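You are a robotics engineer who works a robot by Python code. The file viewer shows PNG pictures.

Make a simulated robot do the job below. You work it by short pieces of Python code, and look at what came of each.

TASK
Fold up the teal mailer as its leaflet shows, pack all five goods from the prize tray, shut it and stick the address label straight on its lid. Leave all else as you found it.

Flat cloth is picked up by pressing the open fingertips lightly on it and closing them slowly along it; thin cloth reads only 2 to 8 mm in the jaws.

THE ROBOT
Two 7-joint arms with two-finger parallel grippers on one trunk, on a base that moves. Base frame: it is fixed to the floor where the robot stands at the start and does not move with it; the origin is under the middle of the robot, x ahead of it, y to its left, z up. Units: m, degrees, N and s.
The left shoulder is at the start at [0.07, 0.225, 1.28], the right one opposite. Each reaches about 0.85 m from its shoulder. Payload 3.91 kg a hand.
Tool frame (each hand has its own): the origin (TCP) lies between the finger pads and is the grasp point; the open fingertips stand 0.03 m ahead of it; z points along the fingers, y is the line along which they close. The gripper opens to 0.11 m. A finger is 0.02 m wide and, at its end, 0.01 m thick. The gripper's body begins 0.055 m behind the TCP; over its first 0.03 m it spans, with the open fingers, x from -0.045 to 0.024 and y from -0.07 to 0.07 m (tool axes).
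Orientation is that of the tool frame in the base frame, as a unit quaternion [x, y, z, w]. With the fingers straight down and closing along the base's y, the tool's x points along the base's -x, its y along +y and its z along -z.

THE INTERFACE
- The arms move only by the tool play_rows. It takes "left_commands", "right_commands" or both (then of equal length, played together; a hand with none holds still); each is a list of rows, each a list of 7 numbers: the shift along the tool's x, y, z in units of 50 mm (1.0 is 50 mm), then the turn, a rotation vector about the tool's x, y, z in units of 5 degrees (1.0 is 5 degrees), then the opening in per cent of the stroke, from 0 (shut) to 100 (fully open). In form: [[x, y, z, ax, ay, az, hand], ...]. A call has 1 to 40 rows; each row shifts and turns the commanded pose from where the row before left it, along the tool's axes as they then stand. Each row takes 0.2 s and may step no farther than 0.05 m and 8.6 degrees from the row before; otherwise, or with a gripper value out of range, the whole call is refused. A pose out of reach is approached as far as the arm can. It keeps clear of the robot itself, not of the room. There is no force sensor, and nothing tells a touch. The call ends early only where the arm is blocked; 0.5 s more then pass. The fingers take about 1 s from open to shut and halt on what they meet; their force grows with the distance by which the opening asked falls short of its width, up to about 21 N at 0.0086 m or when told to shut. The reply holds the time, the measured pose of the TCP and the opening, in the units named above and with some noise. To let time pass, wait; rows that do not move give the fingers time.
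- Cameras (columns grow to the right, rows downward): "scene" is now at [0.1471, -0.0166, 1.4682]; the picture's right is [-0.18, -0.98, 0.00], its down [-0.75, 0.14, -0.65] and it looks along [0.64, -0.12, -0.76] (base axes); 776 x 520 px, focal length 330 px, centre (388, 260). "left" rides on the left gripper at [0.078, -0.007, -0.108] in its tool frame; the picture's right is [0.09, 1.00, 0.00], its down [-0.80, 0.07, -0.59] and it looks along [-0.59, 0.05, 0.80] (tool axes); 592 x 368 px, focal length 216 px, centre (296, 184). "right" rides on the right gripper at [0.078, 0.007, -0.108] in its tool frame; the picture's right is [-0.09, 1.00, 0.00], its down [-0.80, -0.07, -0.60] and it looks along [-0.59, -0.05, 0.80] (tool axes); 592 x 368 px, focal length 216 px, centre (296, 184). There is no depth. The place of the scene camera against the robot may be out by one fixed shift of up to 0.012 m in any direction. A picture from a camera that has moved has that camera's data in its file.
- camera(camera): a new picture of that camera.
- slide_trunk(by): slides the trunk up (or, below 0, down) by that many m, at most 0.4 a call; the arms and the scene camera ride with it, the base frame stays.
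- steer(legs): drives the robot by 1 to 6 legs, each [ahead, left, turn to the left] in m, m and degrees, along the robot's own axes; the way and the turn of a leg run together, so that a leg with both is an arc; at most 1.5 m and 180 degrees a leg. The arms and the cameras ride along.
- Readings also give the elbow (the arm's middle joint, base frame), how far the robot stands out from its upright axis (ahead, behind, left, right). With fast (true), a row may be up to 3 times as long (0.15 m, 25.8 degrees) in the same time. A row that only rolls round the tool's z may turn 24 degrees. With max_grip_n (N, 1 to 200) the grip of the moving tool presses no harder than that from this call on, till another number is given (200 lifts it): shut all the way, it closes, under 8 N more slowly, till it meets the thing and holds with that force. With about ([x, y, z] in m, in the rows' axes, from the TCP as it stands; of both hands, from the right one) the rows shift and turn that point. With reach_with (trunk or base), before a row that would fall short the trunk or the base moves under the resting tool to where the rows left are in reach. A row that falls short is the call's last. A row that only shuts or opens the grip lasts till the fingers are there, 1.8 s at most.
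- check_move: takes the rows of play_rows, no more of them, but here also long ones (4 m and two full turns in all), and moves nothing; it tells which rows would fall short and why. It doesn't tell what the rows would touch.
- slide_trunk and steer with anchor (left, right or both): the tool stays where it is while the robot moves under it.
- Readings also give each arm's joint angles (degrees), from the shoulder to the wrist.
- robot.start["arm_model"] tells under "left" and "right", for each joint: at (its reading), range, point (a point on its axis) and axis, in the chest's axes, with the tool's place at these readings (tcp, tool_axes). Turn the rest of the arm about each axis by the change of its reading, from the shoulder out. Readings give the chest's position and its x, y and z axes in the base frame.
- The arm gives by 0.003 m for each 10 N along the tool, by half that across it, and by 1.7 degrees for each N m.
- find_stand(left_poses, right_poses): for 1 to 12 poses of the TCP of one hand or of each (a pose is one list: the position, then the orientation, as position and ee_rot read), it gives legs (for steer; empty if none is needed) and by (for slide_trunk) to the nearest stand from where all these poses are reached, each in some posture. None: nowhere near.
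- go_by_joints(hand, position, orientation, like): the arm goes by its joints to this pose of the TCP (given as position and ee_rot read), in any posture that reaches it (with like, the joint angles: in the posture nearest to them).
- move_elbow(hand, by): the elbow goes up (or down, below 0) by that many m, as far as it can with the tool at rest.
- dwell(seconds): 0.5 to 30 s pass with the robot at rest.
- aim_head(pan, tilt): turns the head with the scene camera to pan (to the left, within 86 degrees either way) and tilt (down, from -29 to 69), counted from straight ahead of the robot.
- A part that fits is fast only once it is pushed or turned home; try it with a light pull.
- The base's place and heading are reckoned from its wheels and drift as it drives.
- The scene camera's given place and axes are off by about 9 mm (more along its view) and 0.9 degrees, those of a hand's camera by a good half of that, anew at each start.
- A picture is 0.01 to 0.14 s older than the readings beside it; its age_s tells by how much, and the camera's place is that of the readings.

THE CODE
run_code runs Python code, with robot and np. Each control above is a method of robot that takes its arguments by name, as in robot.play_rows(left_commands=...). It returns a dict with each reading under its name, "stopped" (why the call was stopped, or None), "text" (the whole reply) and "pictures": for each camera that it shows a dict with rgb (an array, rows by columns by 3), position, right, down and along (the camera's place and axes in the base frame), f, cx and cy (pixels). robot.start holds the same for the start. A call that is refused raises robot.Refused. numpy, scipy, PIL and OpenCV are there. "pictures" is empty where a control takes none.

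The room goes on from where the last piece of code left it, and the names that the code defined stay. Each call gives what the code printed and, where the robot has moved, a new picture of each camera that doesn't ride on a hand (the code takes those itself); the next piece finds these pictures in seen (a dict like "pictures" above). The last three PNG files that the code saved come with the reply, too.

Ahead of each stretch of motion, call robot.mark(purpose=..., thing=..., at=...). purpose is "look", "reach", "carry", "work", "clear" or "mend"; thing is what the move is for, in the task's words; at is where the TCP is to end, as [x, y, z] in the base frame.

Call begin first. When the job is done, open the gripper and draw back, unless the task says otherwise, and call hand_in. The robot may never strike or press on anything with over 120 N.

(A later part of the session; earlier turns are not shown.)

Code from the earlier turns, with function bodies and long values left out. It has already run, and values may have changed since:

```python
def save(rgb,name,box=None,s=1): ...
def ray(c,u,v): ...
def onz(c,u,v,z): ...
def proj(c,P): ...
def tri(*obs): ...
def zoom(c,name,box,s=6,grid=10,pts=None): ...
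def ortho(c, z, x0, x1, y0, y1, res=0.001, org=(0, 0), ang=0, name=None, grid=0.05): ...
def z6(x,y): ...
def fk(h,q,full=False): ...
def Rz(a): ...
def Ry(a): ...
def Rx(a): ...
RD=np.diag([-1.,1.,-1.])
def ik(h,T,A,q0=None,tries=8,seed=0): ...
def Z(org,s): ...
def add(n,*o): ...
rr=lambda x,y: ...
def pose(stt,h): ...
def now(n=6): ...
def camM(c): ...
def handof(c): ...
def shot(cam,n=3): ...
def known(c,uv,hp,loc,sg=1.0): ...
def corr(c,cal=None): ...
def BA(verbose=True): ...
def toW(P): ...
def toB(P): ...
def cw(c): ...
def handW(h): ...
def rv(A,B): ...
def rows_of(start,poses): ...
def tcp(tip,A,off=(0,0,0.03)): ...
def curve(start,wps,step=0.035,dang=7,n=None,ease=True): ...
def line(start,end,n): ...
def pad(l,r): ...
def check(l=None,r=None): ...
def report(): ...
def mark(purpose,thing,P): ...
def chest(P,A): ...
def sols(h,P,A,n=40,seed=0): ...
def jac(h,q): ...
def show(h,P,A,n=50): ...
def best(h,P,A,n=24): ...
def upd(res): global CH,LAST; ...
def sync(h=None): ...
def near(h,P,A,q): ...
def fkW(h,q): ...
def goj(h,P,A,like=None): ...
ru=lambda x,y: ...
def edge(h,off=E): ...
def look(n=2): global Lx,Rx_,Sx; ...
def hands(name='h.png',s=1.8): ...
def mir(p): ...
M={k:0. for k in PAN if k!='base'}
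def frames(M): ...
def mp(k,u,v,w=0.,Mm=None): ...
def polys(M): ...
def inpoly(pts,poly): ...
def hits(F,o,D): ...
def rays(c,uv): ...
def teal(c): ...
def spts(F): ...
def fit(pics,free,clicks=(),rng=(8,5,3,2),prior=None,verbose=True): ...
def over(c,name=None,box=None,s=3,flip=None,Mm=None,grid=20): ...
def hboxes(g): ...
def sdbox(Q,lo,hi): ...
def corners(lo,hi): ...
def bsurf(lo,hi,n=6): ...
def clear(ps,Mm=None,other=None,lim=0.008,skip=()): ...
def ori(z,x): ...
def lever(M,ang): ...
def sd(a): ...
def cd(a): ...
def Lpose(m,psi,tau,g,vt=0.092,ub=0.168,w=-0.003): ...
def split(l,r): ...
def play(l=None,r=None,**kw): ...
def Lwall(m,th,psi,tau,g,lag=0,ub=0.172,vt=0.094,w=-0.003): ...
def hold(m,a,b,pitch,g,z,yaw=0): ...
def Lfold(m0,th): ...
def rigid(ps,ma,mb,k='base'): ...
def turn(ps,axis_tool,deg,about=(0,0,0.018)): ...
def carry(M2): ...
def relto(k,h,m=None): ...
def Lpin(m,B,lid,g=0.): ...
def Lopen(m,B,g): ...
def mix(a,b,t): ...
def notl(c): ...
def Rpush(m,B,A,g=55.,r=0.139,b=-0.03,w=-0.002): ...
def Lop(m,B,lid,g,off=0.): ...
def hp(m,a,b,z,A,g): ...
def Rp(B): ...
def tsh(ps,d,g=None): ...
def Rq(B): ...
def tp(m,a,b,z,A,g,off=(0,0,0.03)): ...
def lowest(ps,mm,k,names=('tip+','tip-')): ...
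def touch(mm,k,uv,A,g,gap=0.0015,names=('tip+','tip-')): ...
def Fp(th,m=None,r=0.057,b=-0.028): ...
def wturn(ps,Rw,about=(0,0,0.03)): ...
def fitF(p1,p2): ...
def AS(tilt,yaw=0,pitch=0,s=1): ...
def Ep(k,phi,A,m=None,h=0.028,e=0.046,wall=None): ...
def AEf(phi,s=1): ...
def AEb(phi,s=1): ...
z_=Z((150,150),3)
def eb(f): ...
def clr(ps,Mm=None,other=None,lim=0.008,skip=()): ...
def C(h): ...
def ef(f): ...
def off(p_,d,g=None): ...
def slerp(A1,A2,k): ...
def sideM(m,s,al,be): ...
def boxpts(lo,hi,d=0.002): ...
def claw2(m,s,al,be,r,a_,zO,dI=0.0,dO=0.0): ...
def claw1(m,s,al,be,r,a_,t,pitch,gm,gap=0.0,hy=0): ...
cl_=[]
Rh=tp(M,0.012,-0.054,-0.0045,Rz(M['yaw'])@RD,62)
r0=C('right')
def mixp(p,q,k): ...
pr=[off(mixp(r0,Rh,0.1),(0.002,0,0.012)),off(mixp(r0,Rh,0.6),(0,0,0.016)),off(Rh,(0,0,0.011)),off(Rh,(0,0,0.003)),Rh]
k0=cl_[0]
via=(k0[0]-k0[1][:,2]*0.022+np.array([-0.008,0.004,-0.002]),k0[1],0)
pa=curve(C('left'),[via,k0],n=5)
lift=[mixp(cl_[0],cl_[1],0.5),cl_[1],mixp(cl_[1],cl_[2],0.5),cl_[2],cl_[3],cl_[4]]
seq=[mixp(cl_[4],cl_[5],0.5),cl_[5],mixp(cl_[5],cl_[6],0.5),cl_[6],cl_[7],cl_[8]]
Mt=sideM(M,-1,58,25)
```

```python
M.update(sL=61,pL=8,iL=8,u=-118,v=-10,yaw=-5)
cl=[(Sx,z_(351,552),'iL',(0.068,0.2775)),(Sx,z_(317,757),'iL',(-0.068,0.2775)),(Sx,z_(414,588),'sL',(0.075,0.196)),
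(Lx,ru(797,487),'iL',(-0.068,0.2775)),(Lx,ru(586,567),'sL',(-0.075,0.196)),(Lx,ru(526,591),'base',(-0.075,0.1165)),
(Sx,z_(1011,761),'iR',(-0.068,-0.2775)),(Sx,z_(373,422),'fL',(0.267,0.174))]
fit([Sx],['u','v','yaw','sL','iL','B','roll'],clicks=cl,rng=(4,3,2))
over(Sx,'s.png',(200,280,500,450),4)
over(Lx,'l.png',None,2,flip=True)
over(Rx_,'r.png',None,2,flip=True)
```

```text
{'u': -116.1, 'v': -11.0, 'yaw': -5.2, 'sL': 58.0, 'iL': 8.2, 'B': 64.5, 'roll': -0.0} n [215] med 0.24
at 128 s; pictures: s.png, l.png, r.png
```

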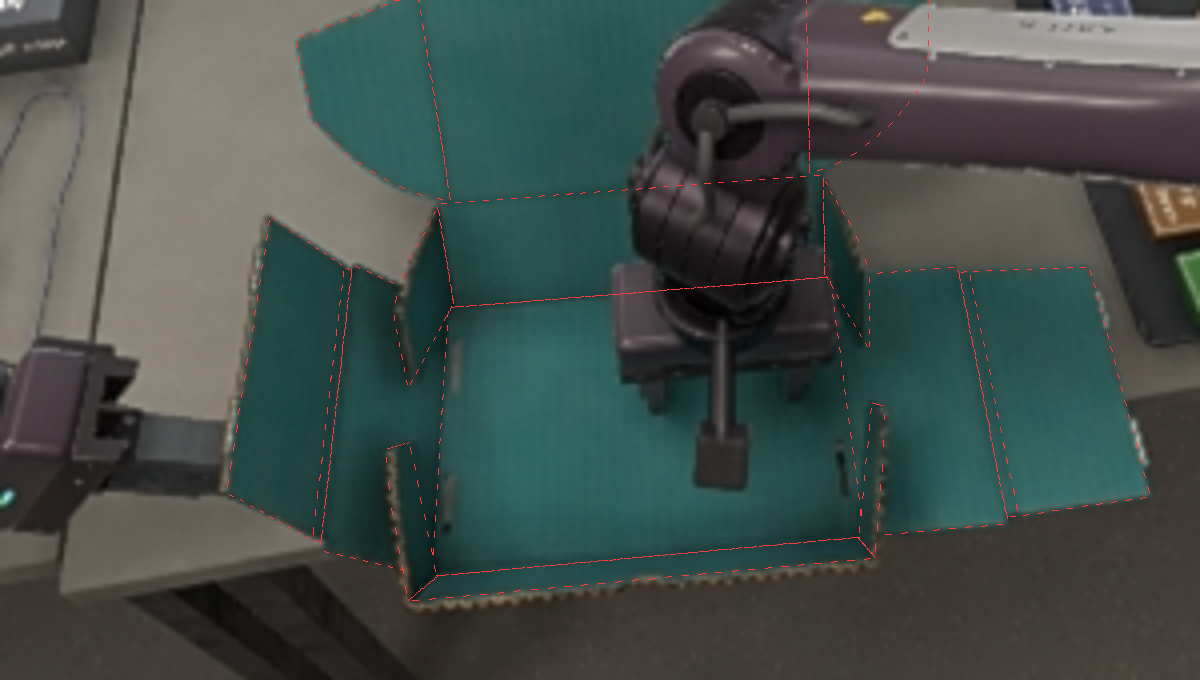

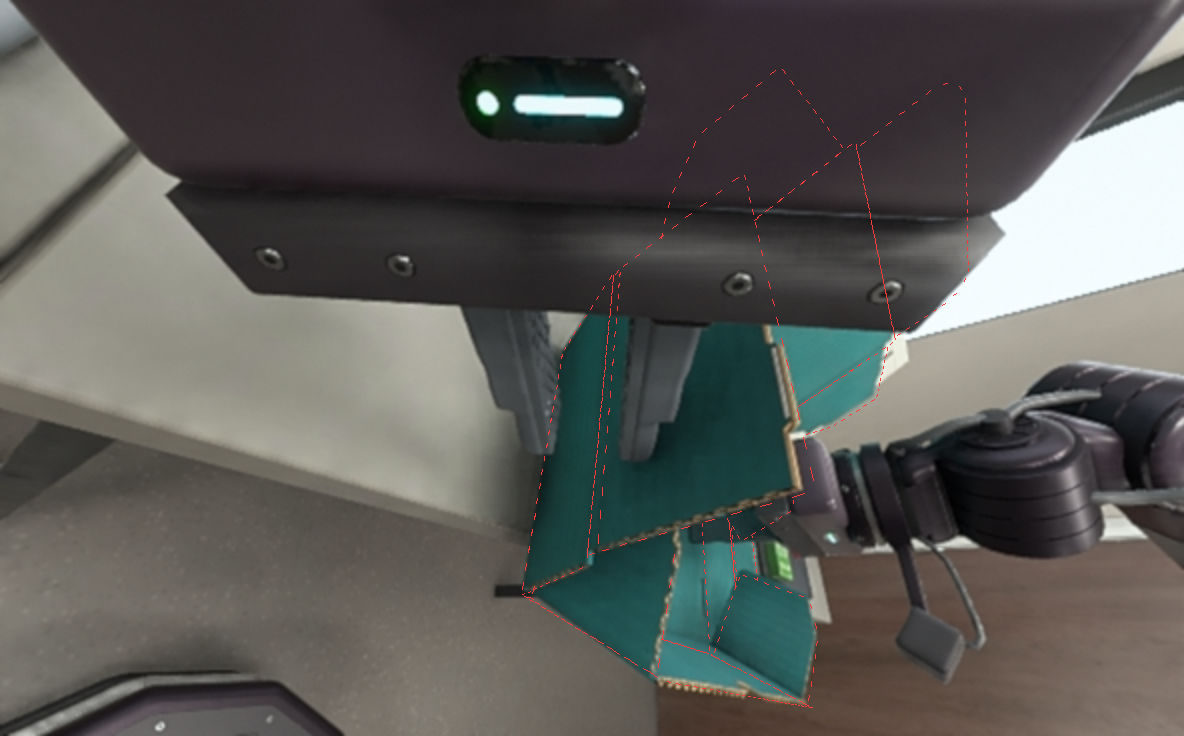

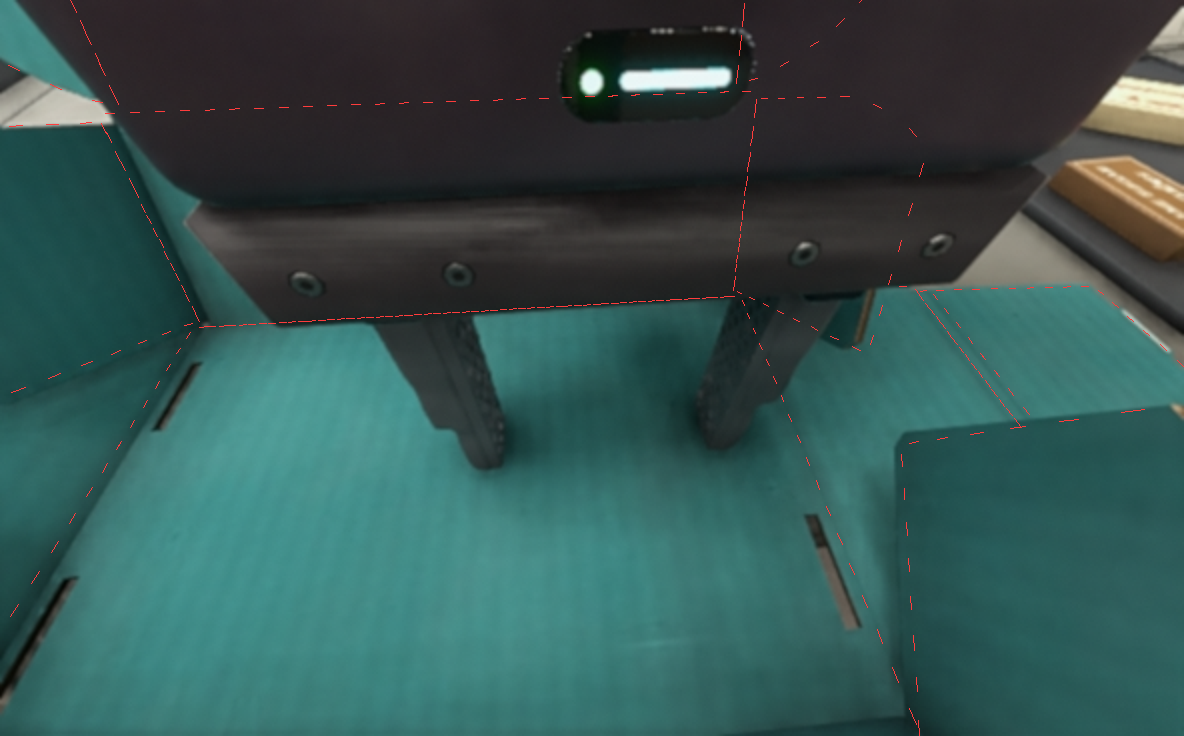

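```python
M['roll']=0
K=[(65,22,.018,-.028,56,0,.026),(72,27,.018,-.026,57,0,.030),(80,34,.019,-.024,57,0,.035),(86,42,.020,-.022,57,0,.038),(89,50,.022,-.022,56,0,.040)]
seq=[claw1(M,-1,*k_)[0] for k_ in K]+[claw2(M,-1,90,60,.026,-.022,.064)[0]]
for p_ in seq: print(np.round(p_[0],4),round(p_[2]))
mark('work','teal mailer: raise left side wall',seq[-1][0])
play(l=seq)
look()
Mt=sideM(M,-1,90,60); Mt.update(eFL=92,eBL=92)
over(Sx,'s.png',(200,280,500,450),4,Mm=Mt)
over(Lx,'l.png',None,2,flip=True,Mm=Mt)
over(Rx_,'r.png',None,2,flip=True,Mm=Mt)
```

```text
[-0.1266  0.1826  0.1   ] 24
[-0.1259  0.1688  0.102 ] 27
[-0.1254  0.1517  0.1024] 32
[-0.1247  0.1379  0.1006] 35
[-0.1254  0.1297  0.0999] 36
[-0.1264  0.1191  0.1016] 40
left TCP [-0.1279  0.1199  0.1011] err mm [-1.6  0.8 -0.5] deg [ 0.2 -0.2  0.1] open 0.0435 q [36.4, 52.5, -71.5, 86.8, -46.1, 23.5, 105.1]
right TCP [-0.1095 -0.061   0.0333] err mm [2.7 1.1 7.8] deg [-0.1 -0.  -0.1] open 0.0679 q [53.8, 19.2, -92.2, 75.7, -65.9, -29.0, 145.8]
at 130 s; pictures: scene, s.png, l.png, r.png
```

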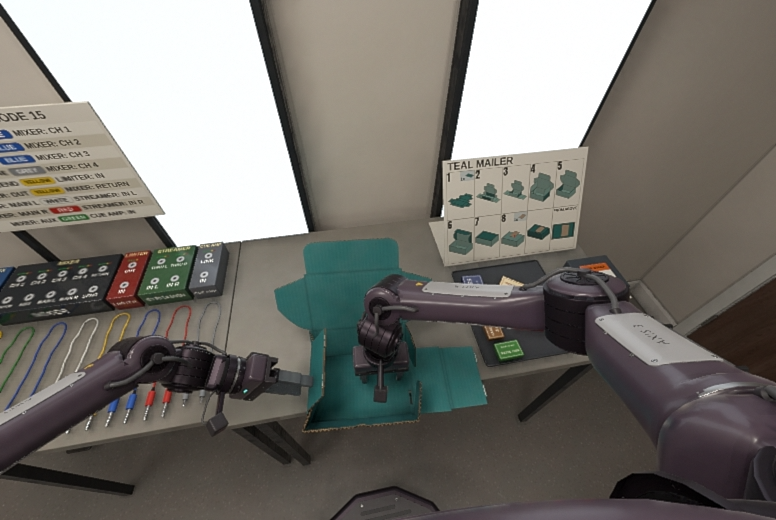

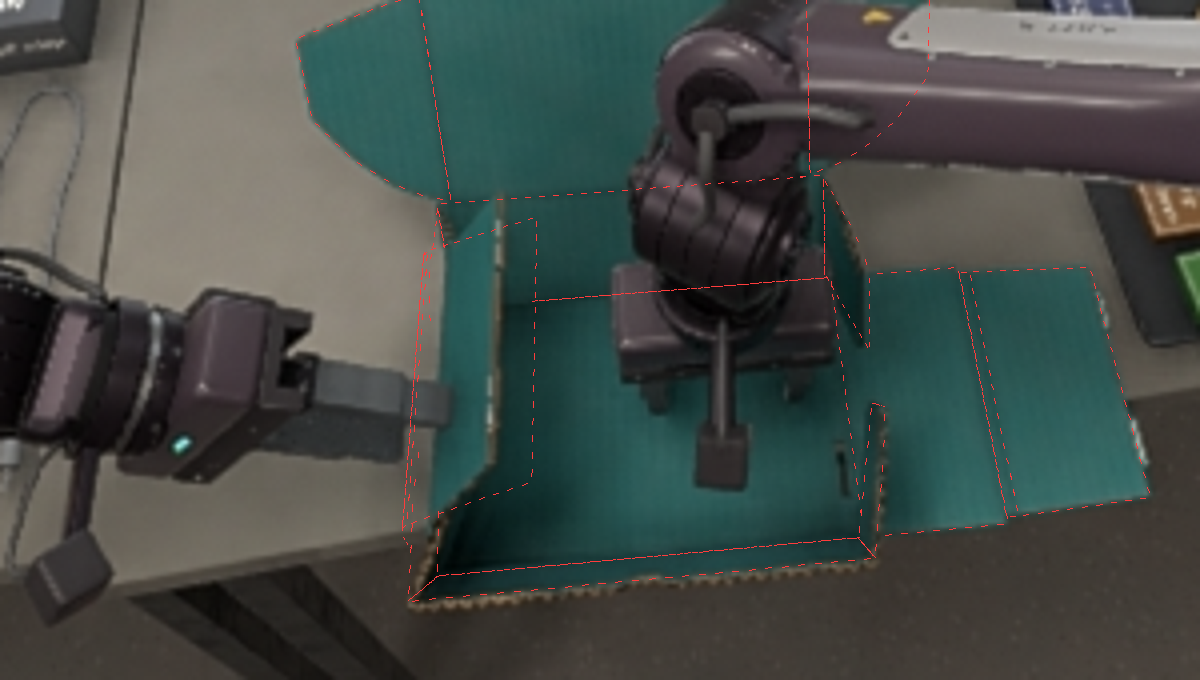

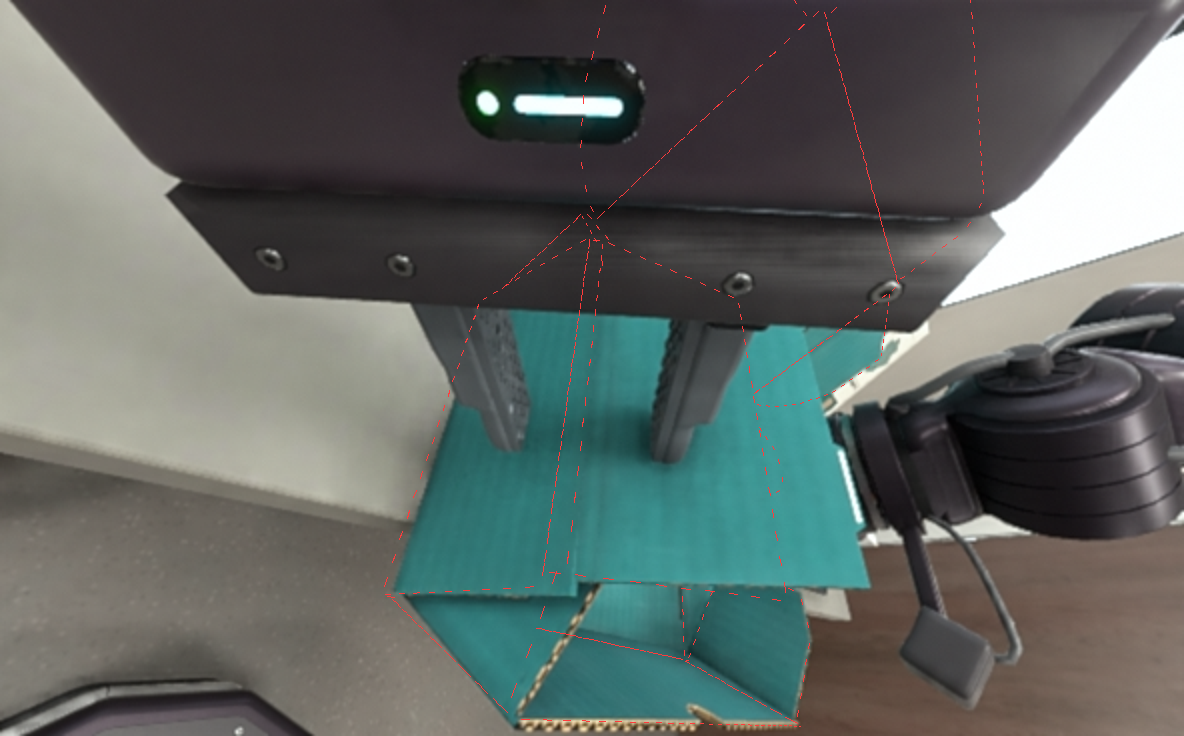

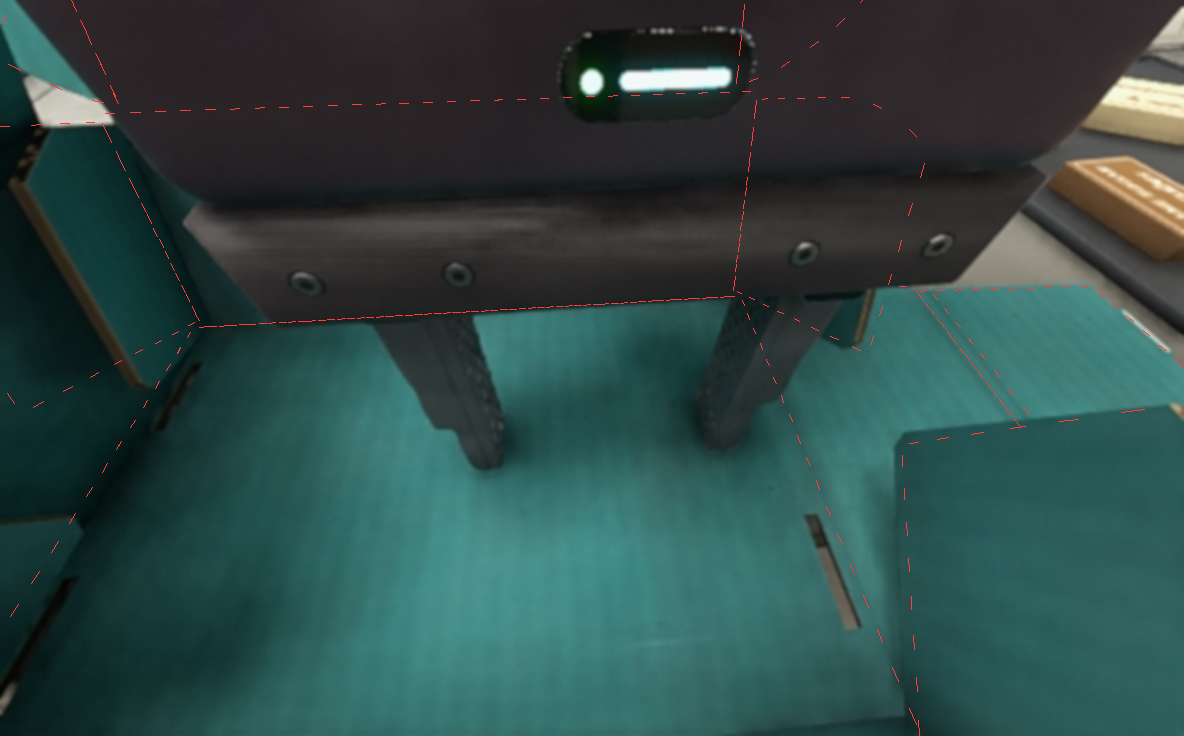

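```python
M.update(sL=101,pL=10,iL=10,eFL=112,eBL=112)
z4=Z((200,280),4)
cl=[(Sx,z4(501,194),'iL',(0.068,0.2775)),(Sx,z4(492,462),'iL',(-0.068,0.2775)),
(Lx,ru(869,587),'iL',(-0.068,0.2775)),(Lx,ru(577,597),'sL',(-0.075,0.196)),(Lx,ru(396,595),'base',(-0.075,0.1165)),
(Rx_,ru(12,182),'eBL',(0.1335,0.1825)),(Rx_,ru(137,386),'eBL',(0.078,0.1825)),(Rx_,ru(78,520),'eFL',(-0.079,0.1825)),(Lx,ru(518,718),'eFL',(-0.1505,0.113)),
(Sx,z4(1149,494),'iR',(-0.068,-0.2775)),(Sx,z4(297,43),'fL',(0.267,0.174))]
fit([Sx],['u','v','yaw','sL','iL','B','F','eFL','eBL'],clicks=cl,rng=(2,))
over(Sx,'s.png',(200,280,500,450),4)
over(Lx,'l.png',None,2,flip=True)
over(Rx_,'r.png',None,2,flip=True)
```

```text
{'u': -115.7, 'v': -11.7, 'yaw': -5.1, 'sL': 99.0, 'iL': 10.7, 'B': 64.4, 'F': 68.7, 'eFL': 114.9, 'eBL': 113.4} n [237] med 0.26
at 130 s; pictures: s.png, l.png, r.png
```

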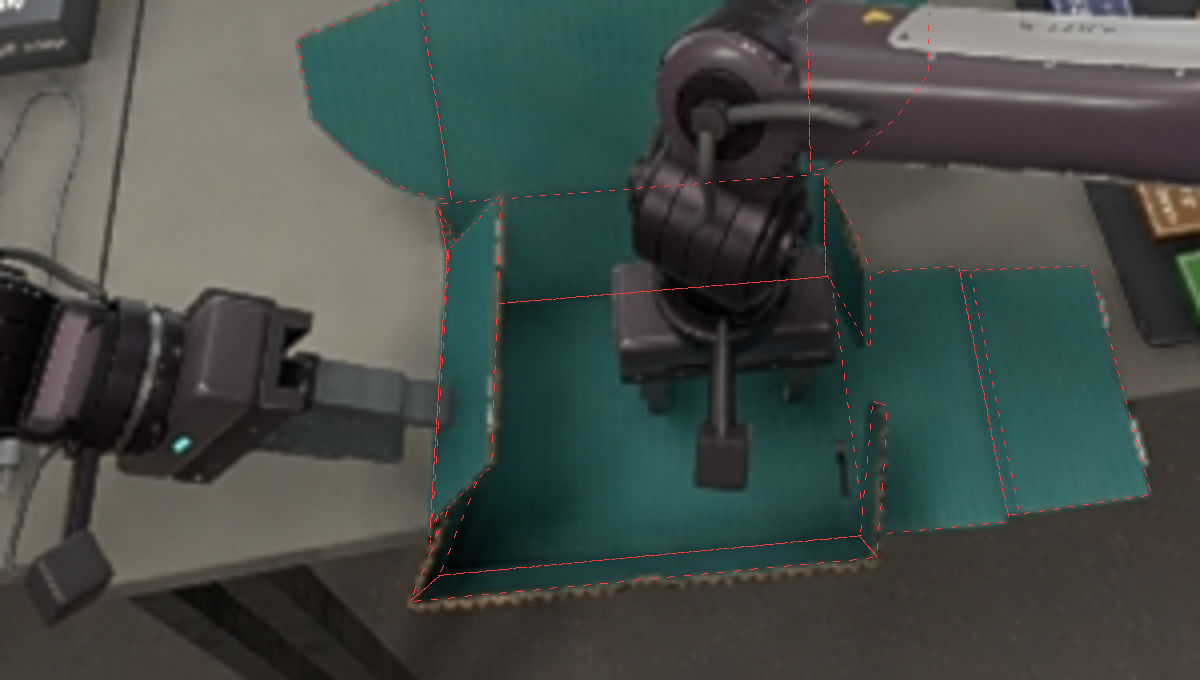

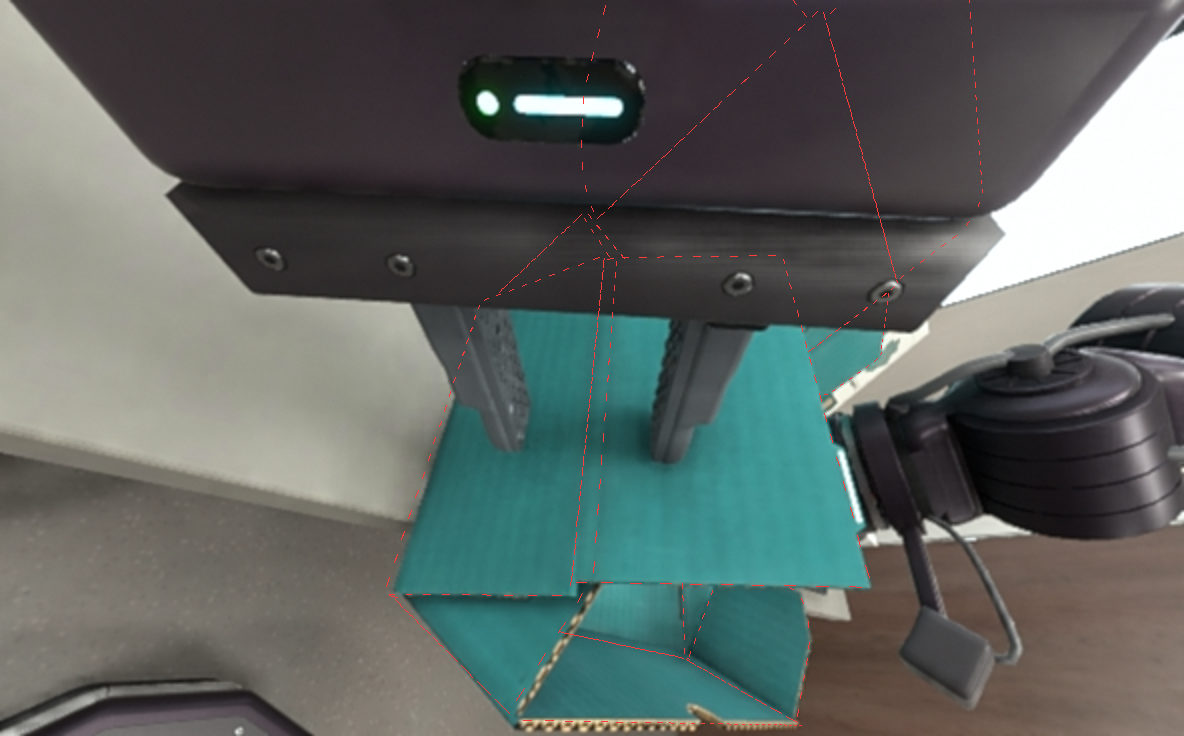

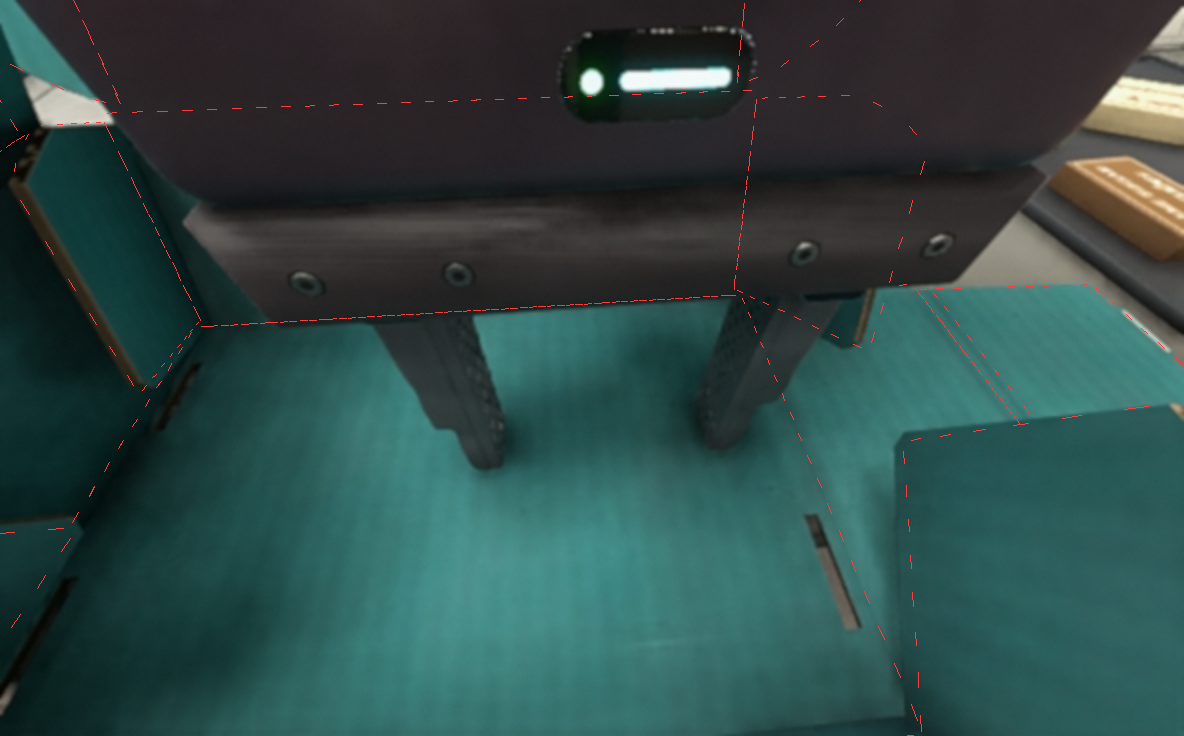

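```python
a_=-0.018
seq=[];mms=[]
for k_ in [(96,22,.032,a_,55,0,.050),(92,25,.047,a_,57,0,.062),(89,31,.060,a_,59,0,.074),(88,41,.064,a_,57,0,.080)]:
    p_,mm=claw1(M,-1,*k_); seq.append(p_); mms.append(mm)
for k_ in [(88.5,52,.060,a_,.065),(89,63,.059,a_,.064),(89.5,74,.058,a_,.063),(90,85,.057,a_,.062)]:
    p_,mm,t_=claw2(M,-1,*k_); seq.append(p_); mms.append(mm); print(t_)
for p_,mm in zip(seq,mms): print(np.round(p_[0],4),round(p_[2]),clear(p_,mm,C('right')))
print(check(seq,None))
```

```text
50.53089065643447
41.837624377700344
33.21269208061259
24.603097326748596
[-0.1218  0.1241  0.1091] 45 [('tip-', 'iL', 1)]
[-0.1216  0.1265  0.1166] 56 [('tip-', 'iL', 1)]
[-0.1218  0.1242  0.1199] 67 [('tip-', 'iL', 1)]
[-0.1224  0.1175  0.1171] 73 [('tip+', 'sL', 6), ('tip-', 'iL', 2)]
[-0.1232  0.1076  0.1158] 70 [('tip+', 'sL', 2), ('tip-', 'iL', 2)]
[-0.1239  0.1005  0.1133] 68 [('tip+', 'sL', 2), ('tip-', 'iL', 2)]
[-0.1244  0.0942  0.1098] 65 [('tip+', 'sL', 2), ('tip-', 'iL', 2)]
[-0.1249  0.0887  0.1056] 62 [('tip+', 'sL', 1), ('tip-', 'iL', 1)]
every row is in reach
at 130 s; pictures: scene
```

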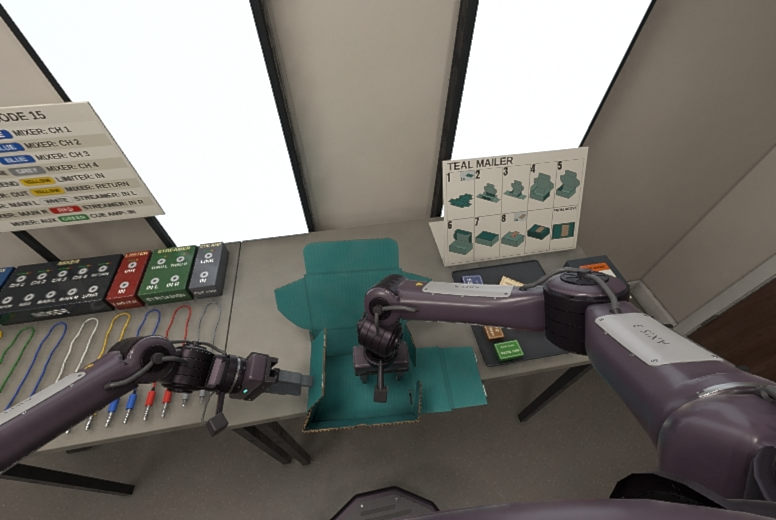

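```python
from scipy.optimize import brentq
def claw3(m,s,al,be,r,a_,gm,dI=0,dO=0):
    f=lambda z: claw2(m,s,al,be,r,a_,z,dI,dO)[0][2]*0.0011-gm
    zs=np.linspace(0.079,0.01,70); v=[f(z) for z in zs]
    i=[j for j in range(69) if v[j]*v[j+1]<=0][0]
    z=brentq(f,zs[i],zs[i+1]); return claw2(m,s,al,be,r,a_,z,dI,dO)+(z,)
seq=[];mms=[]
for k_ in [(97,22,.030,a_,55,0,.050),(93,24,.042,a_,56,0,.060),(90,28,.054,a_,58,0,.070),(88,36,.062,a_,58,0,.074),(88,44,.063,a_,54,0,.074)]:
    p_,mm=claw1(M,-1,*k_); seq.append(p_); mms.append(mm)
for k_ in [(88.5,53,.060,a_,.074),(89,63,.059,a_,.074),(89.5,73,.058,a_,.074),(90,82,.057,a_,.074)]:
    p_,mm,t_,z_O=claw3(M,-1,*k_); seq.append(p_); mms.append(mm); print(round(t_),round(z_O,3))
G=74/1.1
gs=[55,63,G,G,G,G,G,G,G]
seq=[(p_[0],p_[1],g_) for p_,g_ in zip(seq,gs)]
mark('work','teal mailer: roll left inner wall over',seq[-1][0])
play(l=seq)
look()
Mt=sideM(M,-1,90,82); Mt.update(eFL=94,eBL=94)
over(Sx,'s.png',(200,280,500,450),4,Mm=Mt)
over(Lx,'l.png',None,2,flip=True,Mm=Mt)
over(Rx_,'r.png',None,2,flip=True,Mm=Mt)
```

```text
48 0.069
41 0.065
36 0.06
33 0.053
left TCP [-0.1253  0.0917  0.1012] err mm [-0.7 -1.2  0.9] deg [-0.8 -0.2 -0.4] open 0.0746 q [41.5, 48.0, -73.0, 95.3, -53.1, -1.8, 115.5]
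right TCP [-0.1095 -0.061   0.0333] err mm [2.7 1.1 7.8] deg [-0.1 -0.1 -0.1] open 0.0679 q [53.8, 19.0, -92.2, 75.5, -65.9, -29.0, 145.8]
at 132 s; pictures: scene, s.png, l.png, r.png
```

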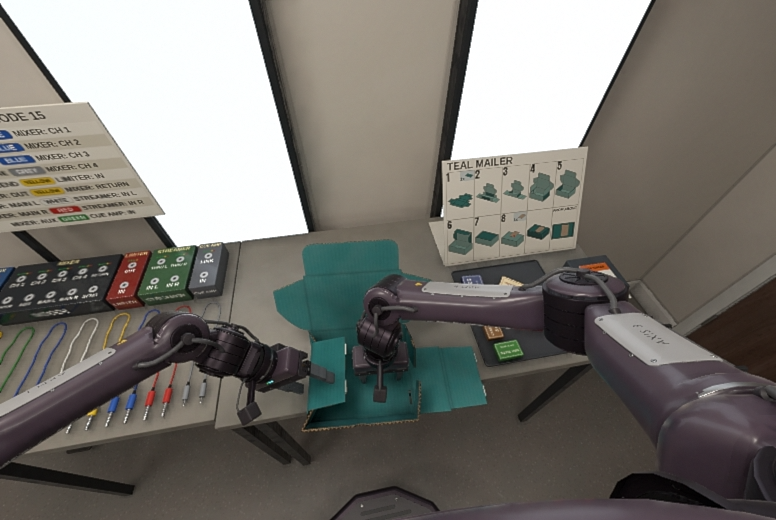

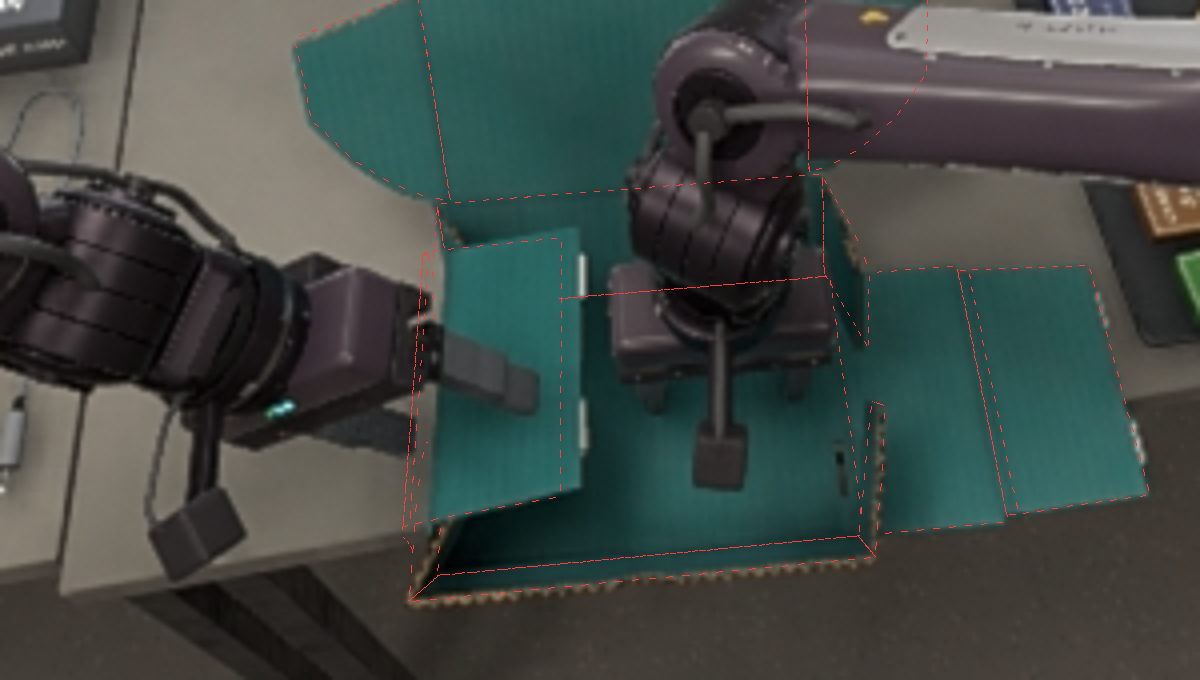

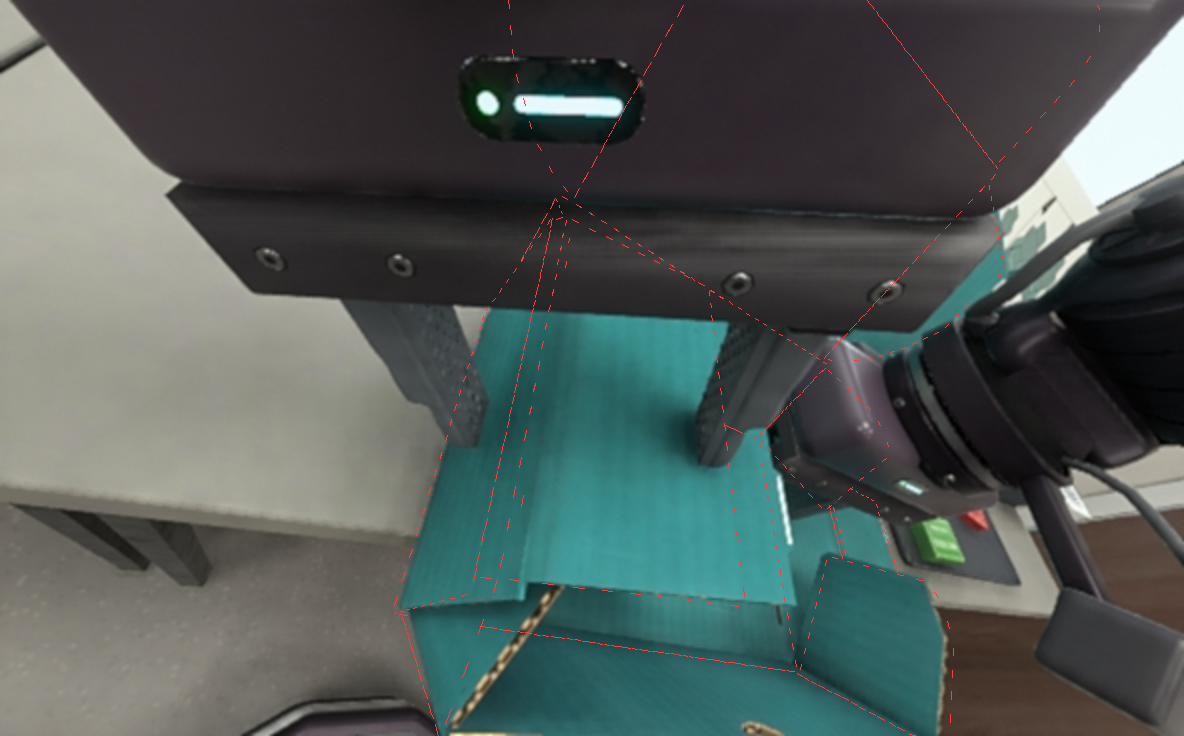

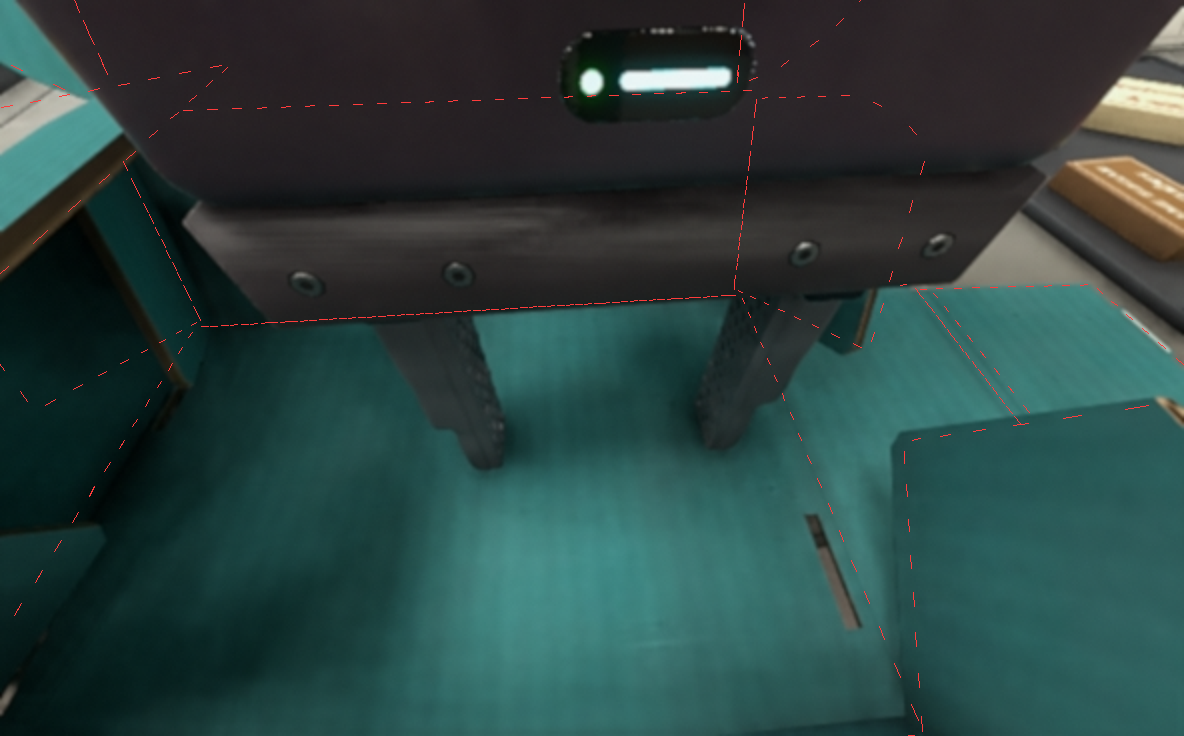

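```python
M.update(sL=99,pL=35,iL=35,eFL=122,eBL=122)
cl=[(Sx,z4(578,227),'iL',(0.068,0.2775)),(Sx,z4(581,487),'iL',(-0.068,0.2775)),
(Lx,ru(795,604),'iL',(-0.068,0.2775)),(Lx,ru(524,600),'sL',(-0.075,0.196)),(Lx,ru(403,610),'base',(-0.075,0.1165)),
(Rx_,ru(186,387),'eBL',(0.078,0.1825)),(Rx_,ru(104,530),'eFL',(-0.079,0.1825)),(Lx,ru(451,728),'eFL',(-0.1505,0.113)),
(Sx,z4(1147,494),'iR',(-0.068,-0.2775)),(Sx,z4(295,45),'fL',(0.267,0.174))]
fit([Sx],['u','v','yaw','sL','iL','B','F','eFL','eBL'],clicks=cl,rng=(2,))
over(Sx,'s.png',(200,280,500,450),4)
over(Lx,'l.png',None,2,flip=True)
over(Rx_,'r.png',None,2,flip=True)
def inbox(P,m=None):
    m=m or M; return Rz(-m['yaw'])@(P-np.array([m['u']/1e3,m['v']/1e3,0]))
Pm,Am=handW('left')[:2]
tI=Pm+Am@np.array([0,-0.0373,0.03]); print('I tip',inbox(tI),'spine',inbox(mp('iL',0,0.2025,0,M)),inbox(mp('sL',0,0.196,0,M)))
for k_,pts in (('eBL',[(0.1335,0.1825),(0.141,0.172),(0.1465,0.158),(0.1495,0.113)]),('eFL',[(-0.1345,0.1825),(-0.142,0.172),(-0.1475,0.158),(-0.1505,0.113)])):
    print(k_,[np.round(inbox(mp(k_,*p_,0,M)),4) for p_ in pts])
```

```text
{'u': -115.2, 'v': -10.9, 'yaw': -5.3, 'sL': 100.0, 'iL': 31.9, 'B': 66.5, 'F': 69.8, 'eFL': 120.5, 'eBL': 42.7} n [194] med 0.21
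I tip [-0.01953685  0.05353716  0.09733215] spine [1.20098074e-17 9.82973312e-02 8.51160213e-02] [7.18267725e-18 1.02644061e-01 8.02832226e-02]
eBL [array([0.0551, 0.1641, 0.0745]), array([0.0647, 0.1563, 0.0785]), array([0.0756, 0.1461, 0.0797]), array([0.1048, 0.113 , 0.0703])]
eFL [array([-0.0394,  0.0777,  0.0785]), array([-0.0505,  0.083 ,  0.0824]), array([-0.0637,  0.0901,  0.0834]), array([-0.1011,  0.113 ,  0.0728])]
at 132 s; pictures: s.png, l.png, r.png
```

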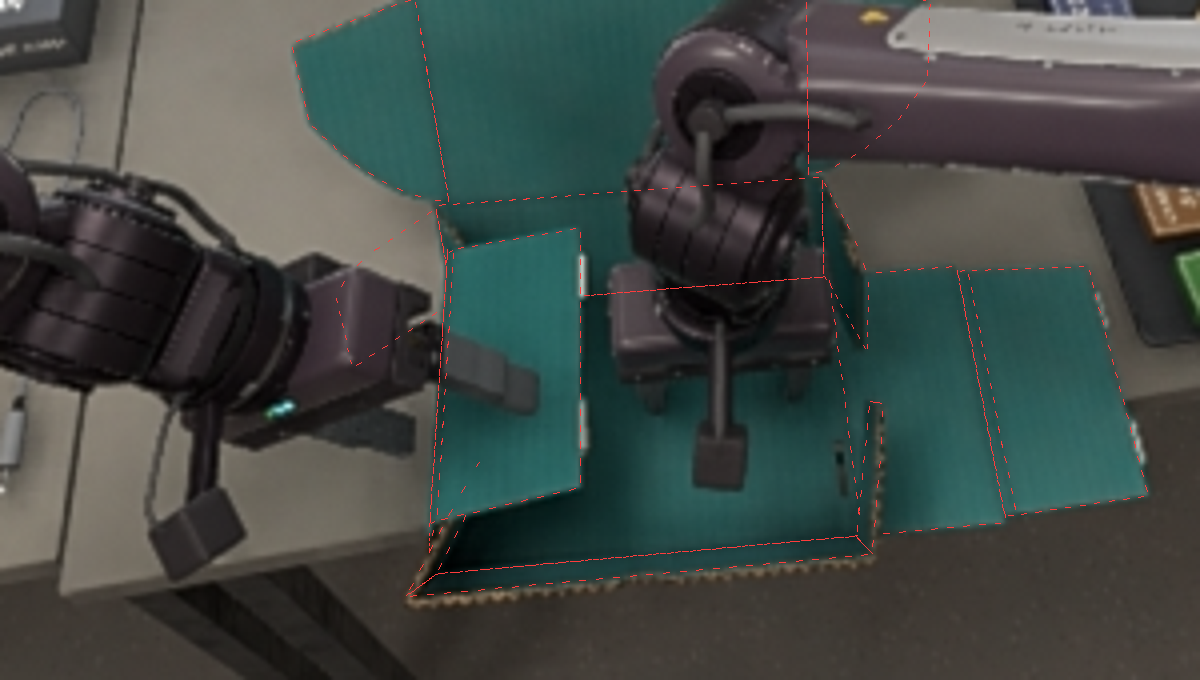

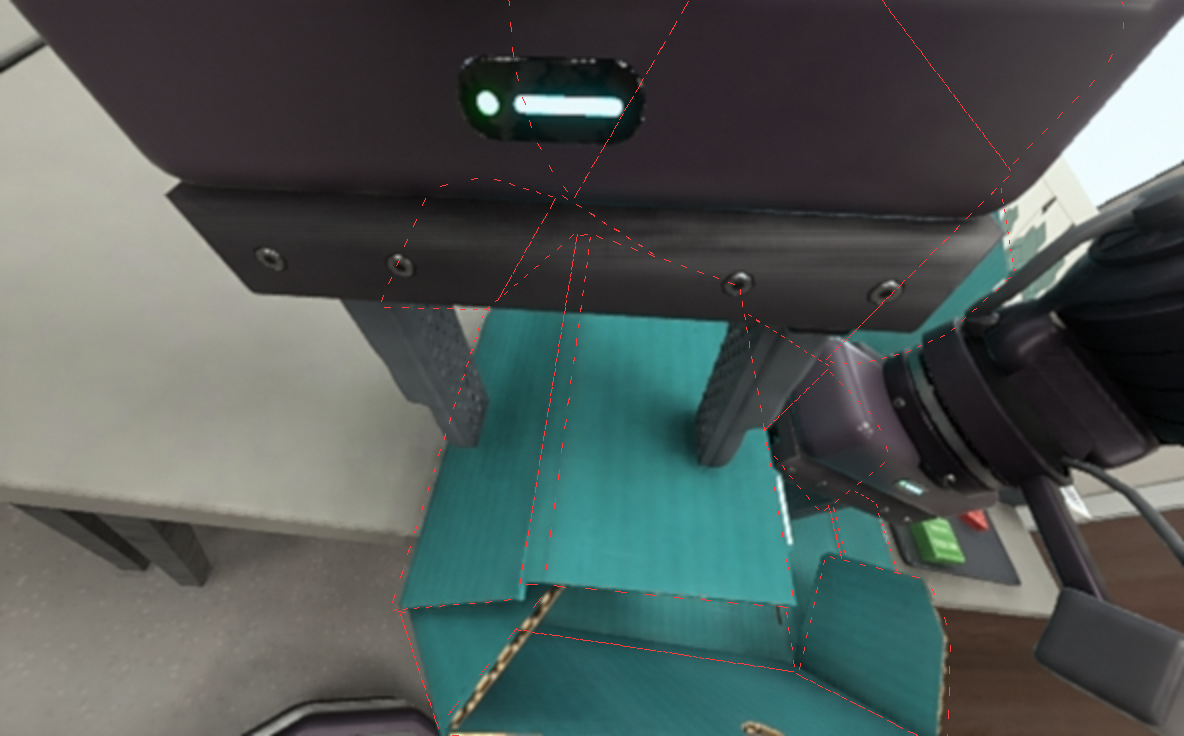

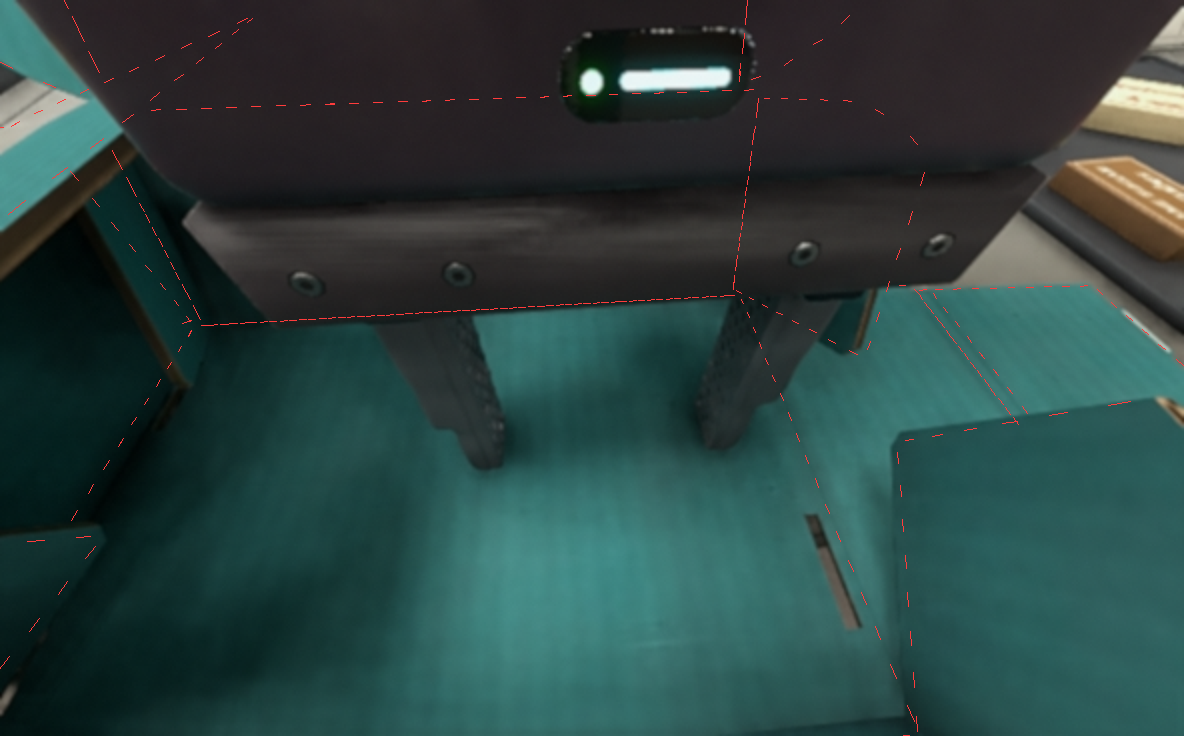

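```python
M['eBL']=121
a_=-0.0195
seq=[]
for k_,dO in [((97,64,.046,a_,.074),0.008),((93,61,.046,a_,.074),0.005),((89.5,59,.046,a_,.074),0.003),((87,60,.0455,a_,.074),0.001)]:
    p_,mm,t_,z_O=claw3(M,-1,*k_,dO=dO); seq.append((p_[0],p_[1],G)); print(round(t_),round(z_O,3),np.round(p_[0],4),clear(p_,mm,C('right')))
print(C('left')[0])
```

```text
37 0.055 [-0.1248  0.0977  0.1041] [('tip-', 'iL', 2)]
45 0.053 [-0.1241  0.1058  0.1029] [('tip+', 'sL', 6), ('tip-', 'iL', 2)]
52 0.052 [-0.1235  0.1124  0.1018] [('tip+', 'sL', 4), ('tip-', 'iL', 2)]
56 0.05 [-0.1231  0.1161  0.099 ] [('tip+', 'sL', 3), ('tip-', 'iL', 2)]
[-0.12453645  0.09289557  0.10036171]
at 132 s; pictures: none, as the robot has not moved
```

```python
seq=[]
for k_,dO,g_ in [((97,64,.046,a_,.072),0.008,0.068),((93,62,.046,a_,.068),0.005,0.063),((90,61,.046,a_,.063),0.003,0.063),((87.5,62,.0455,a_,.063),0.001,0.063)]:
    p_,mm,t_,z_O=claw3(M,-1,*k_,dO=dO); seq.append((p_[0],p_[1],g_/0.0011)); print(round(t_),round(z_O,3),np.round(p_[0],4),clear(p_,mm,C('right')))
play(l=seq)
look()
Mt=sideM(M,-1,87.5,62); Mt.update(eFL=92,eBL=92)
over(Sx,'s.png',(200,280,500,450),4,Mm=Mt)
over(Lx,'l.png',None,2,flip=True,Mm=Mt)
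over(Rx_,'r.png',None,2,flip=True,Mm=Mt)
```

```text
35 0.058 [-0.1249  0.0968  0.1061] [('tip-', 'iL', 2)]
40 0.061 [-0.1243  0.1033  0.1084] [('tip+', 'sL', 6), ('tip-', 'iL', 2)]
41 0.067 [-0.1239  0.1075  0.1122] [('tip+', 'sL', 4), ('tip-', 'iL', 1)]
47 0.064 [-0.1235  0.1122  0.109 ] [('tip+', 'sL', 3), ('tip-', 'iL', 2)]
left TCP [-0.1247  0.1112  0.1093] err mm [-1.2 -0.9  0.3] deg [ 0.  -0.4 -0.1] open 0.0623 q [38.9, 52.5, -72.0, 91.7, -48.0, 14.9, 109.2]
right TCP [-0.1094 -0.061   0.0334] err mm [2.7 1.1 7.9] deg [-0.1 -0.  -0.1] open 0.0679 q [53.9, 19.2, -92.2, 75.8, -66.0, -29.0, 145.9]
at 134 s; pictures: scene, s.png, l.png, r.png
```

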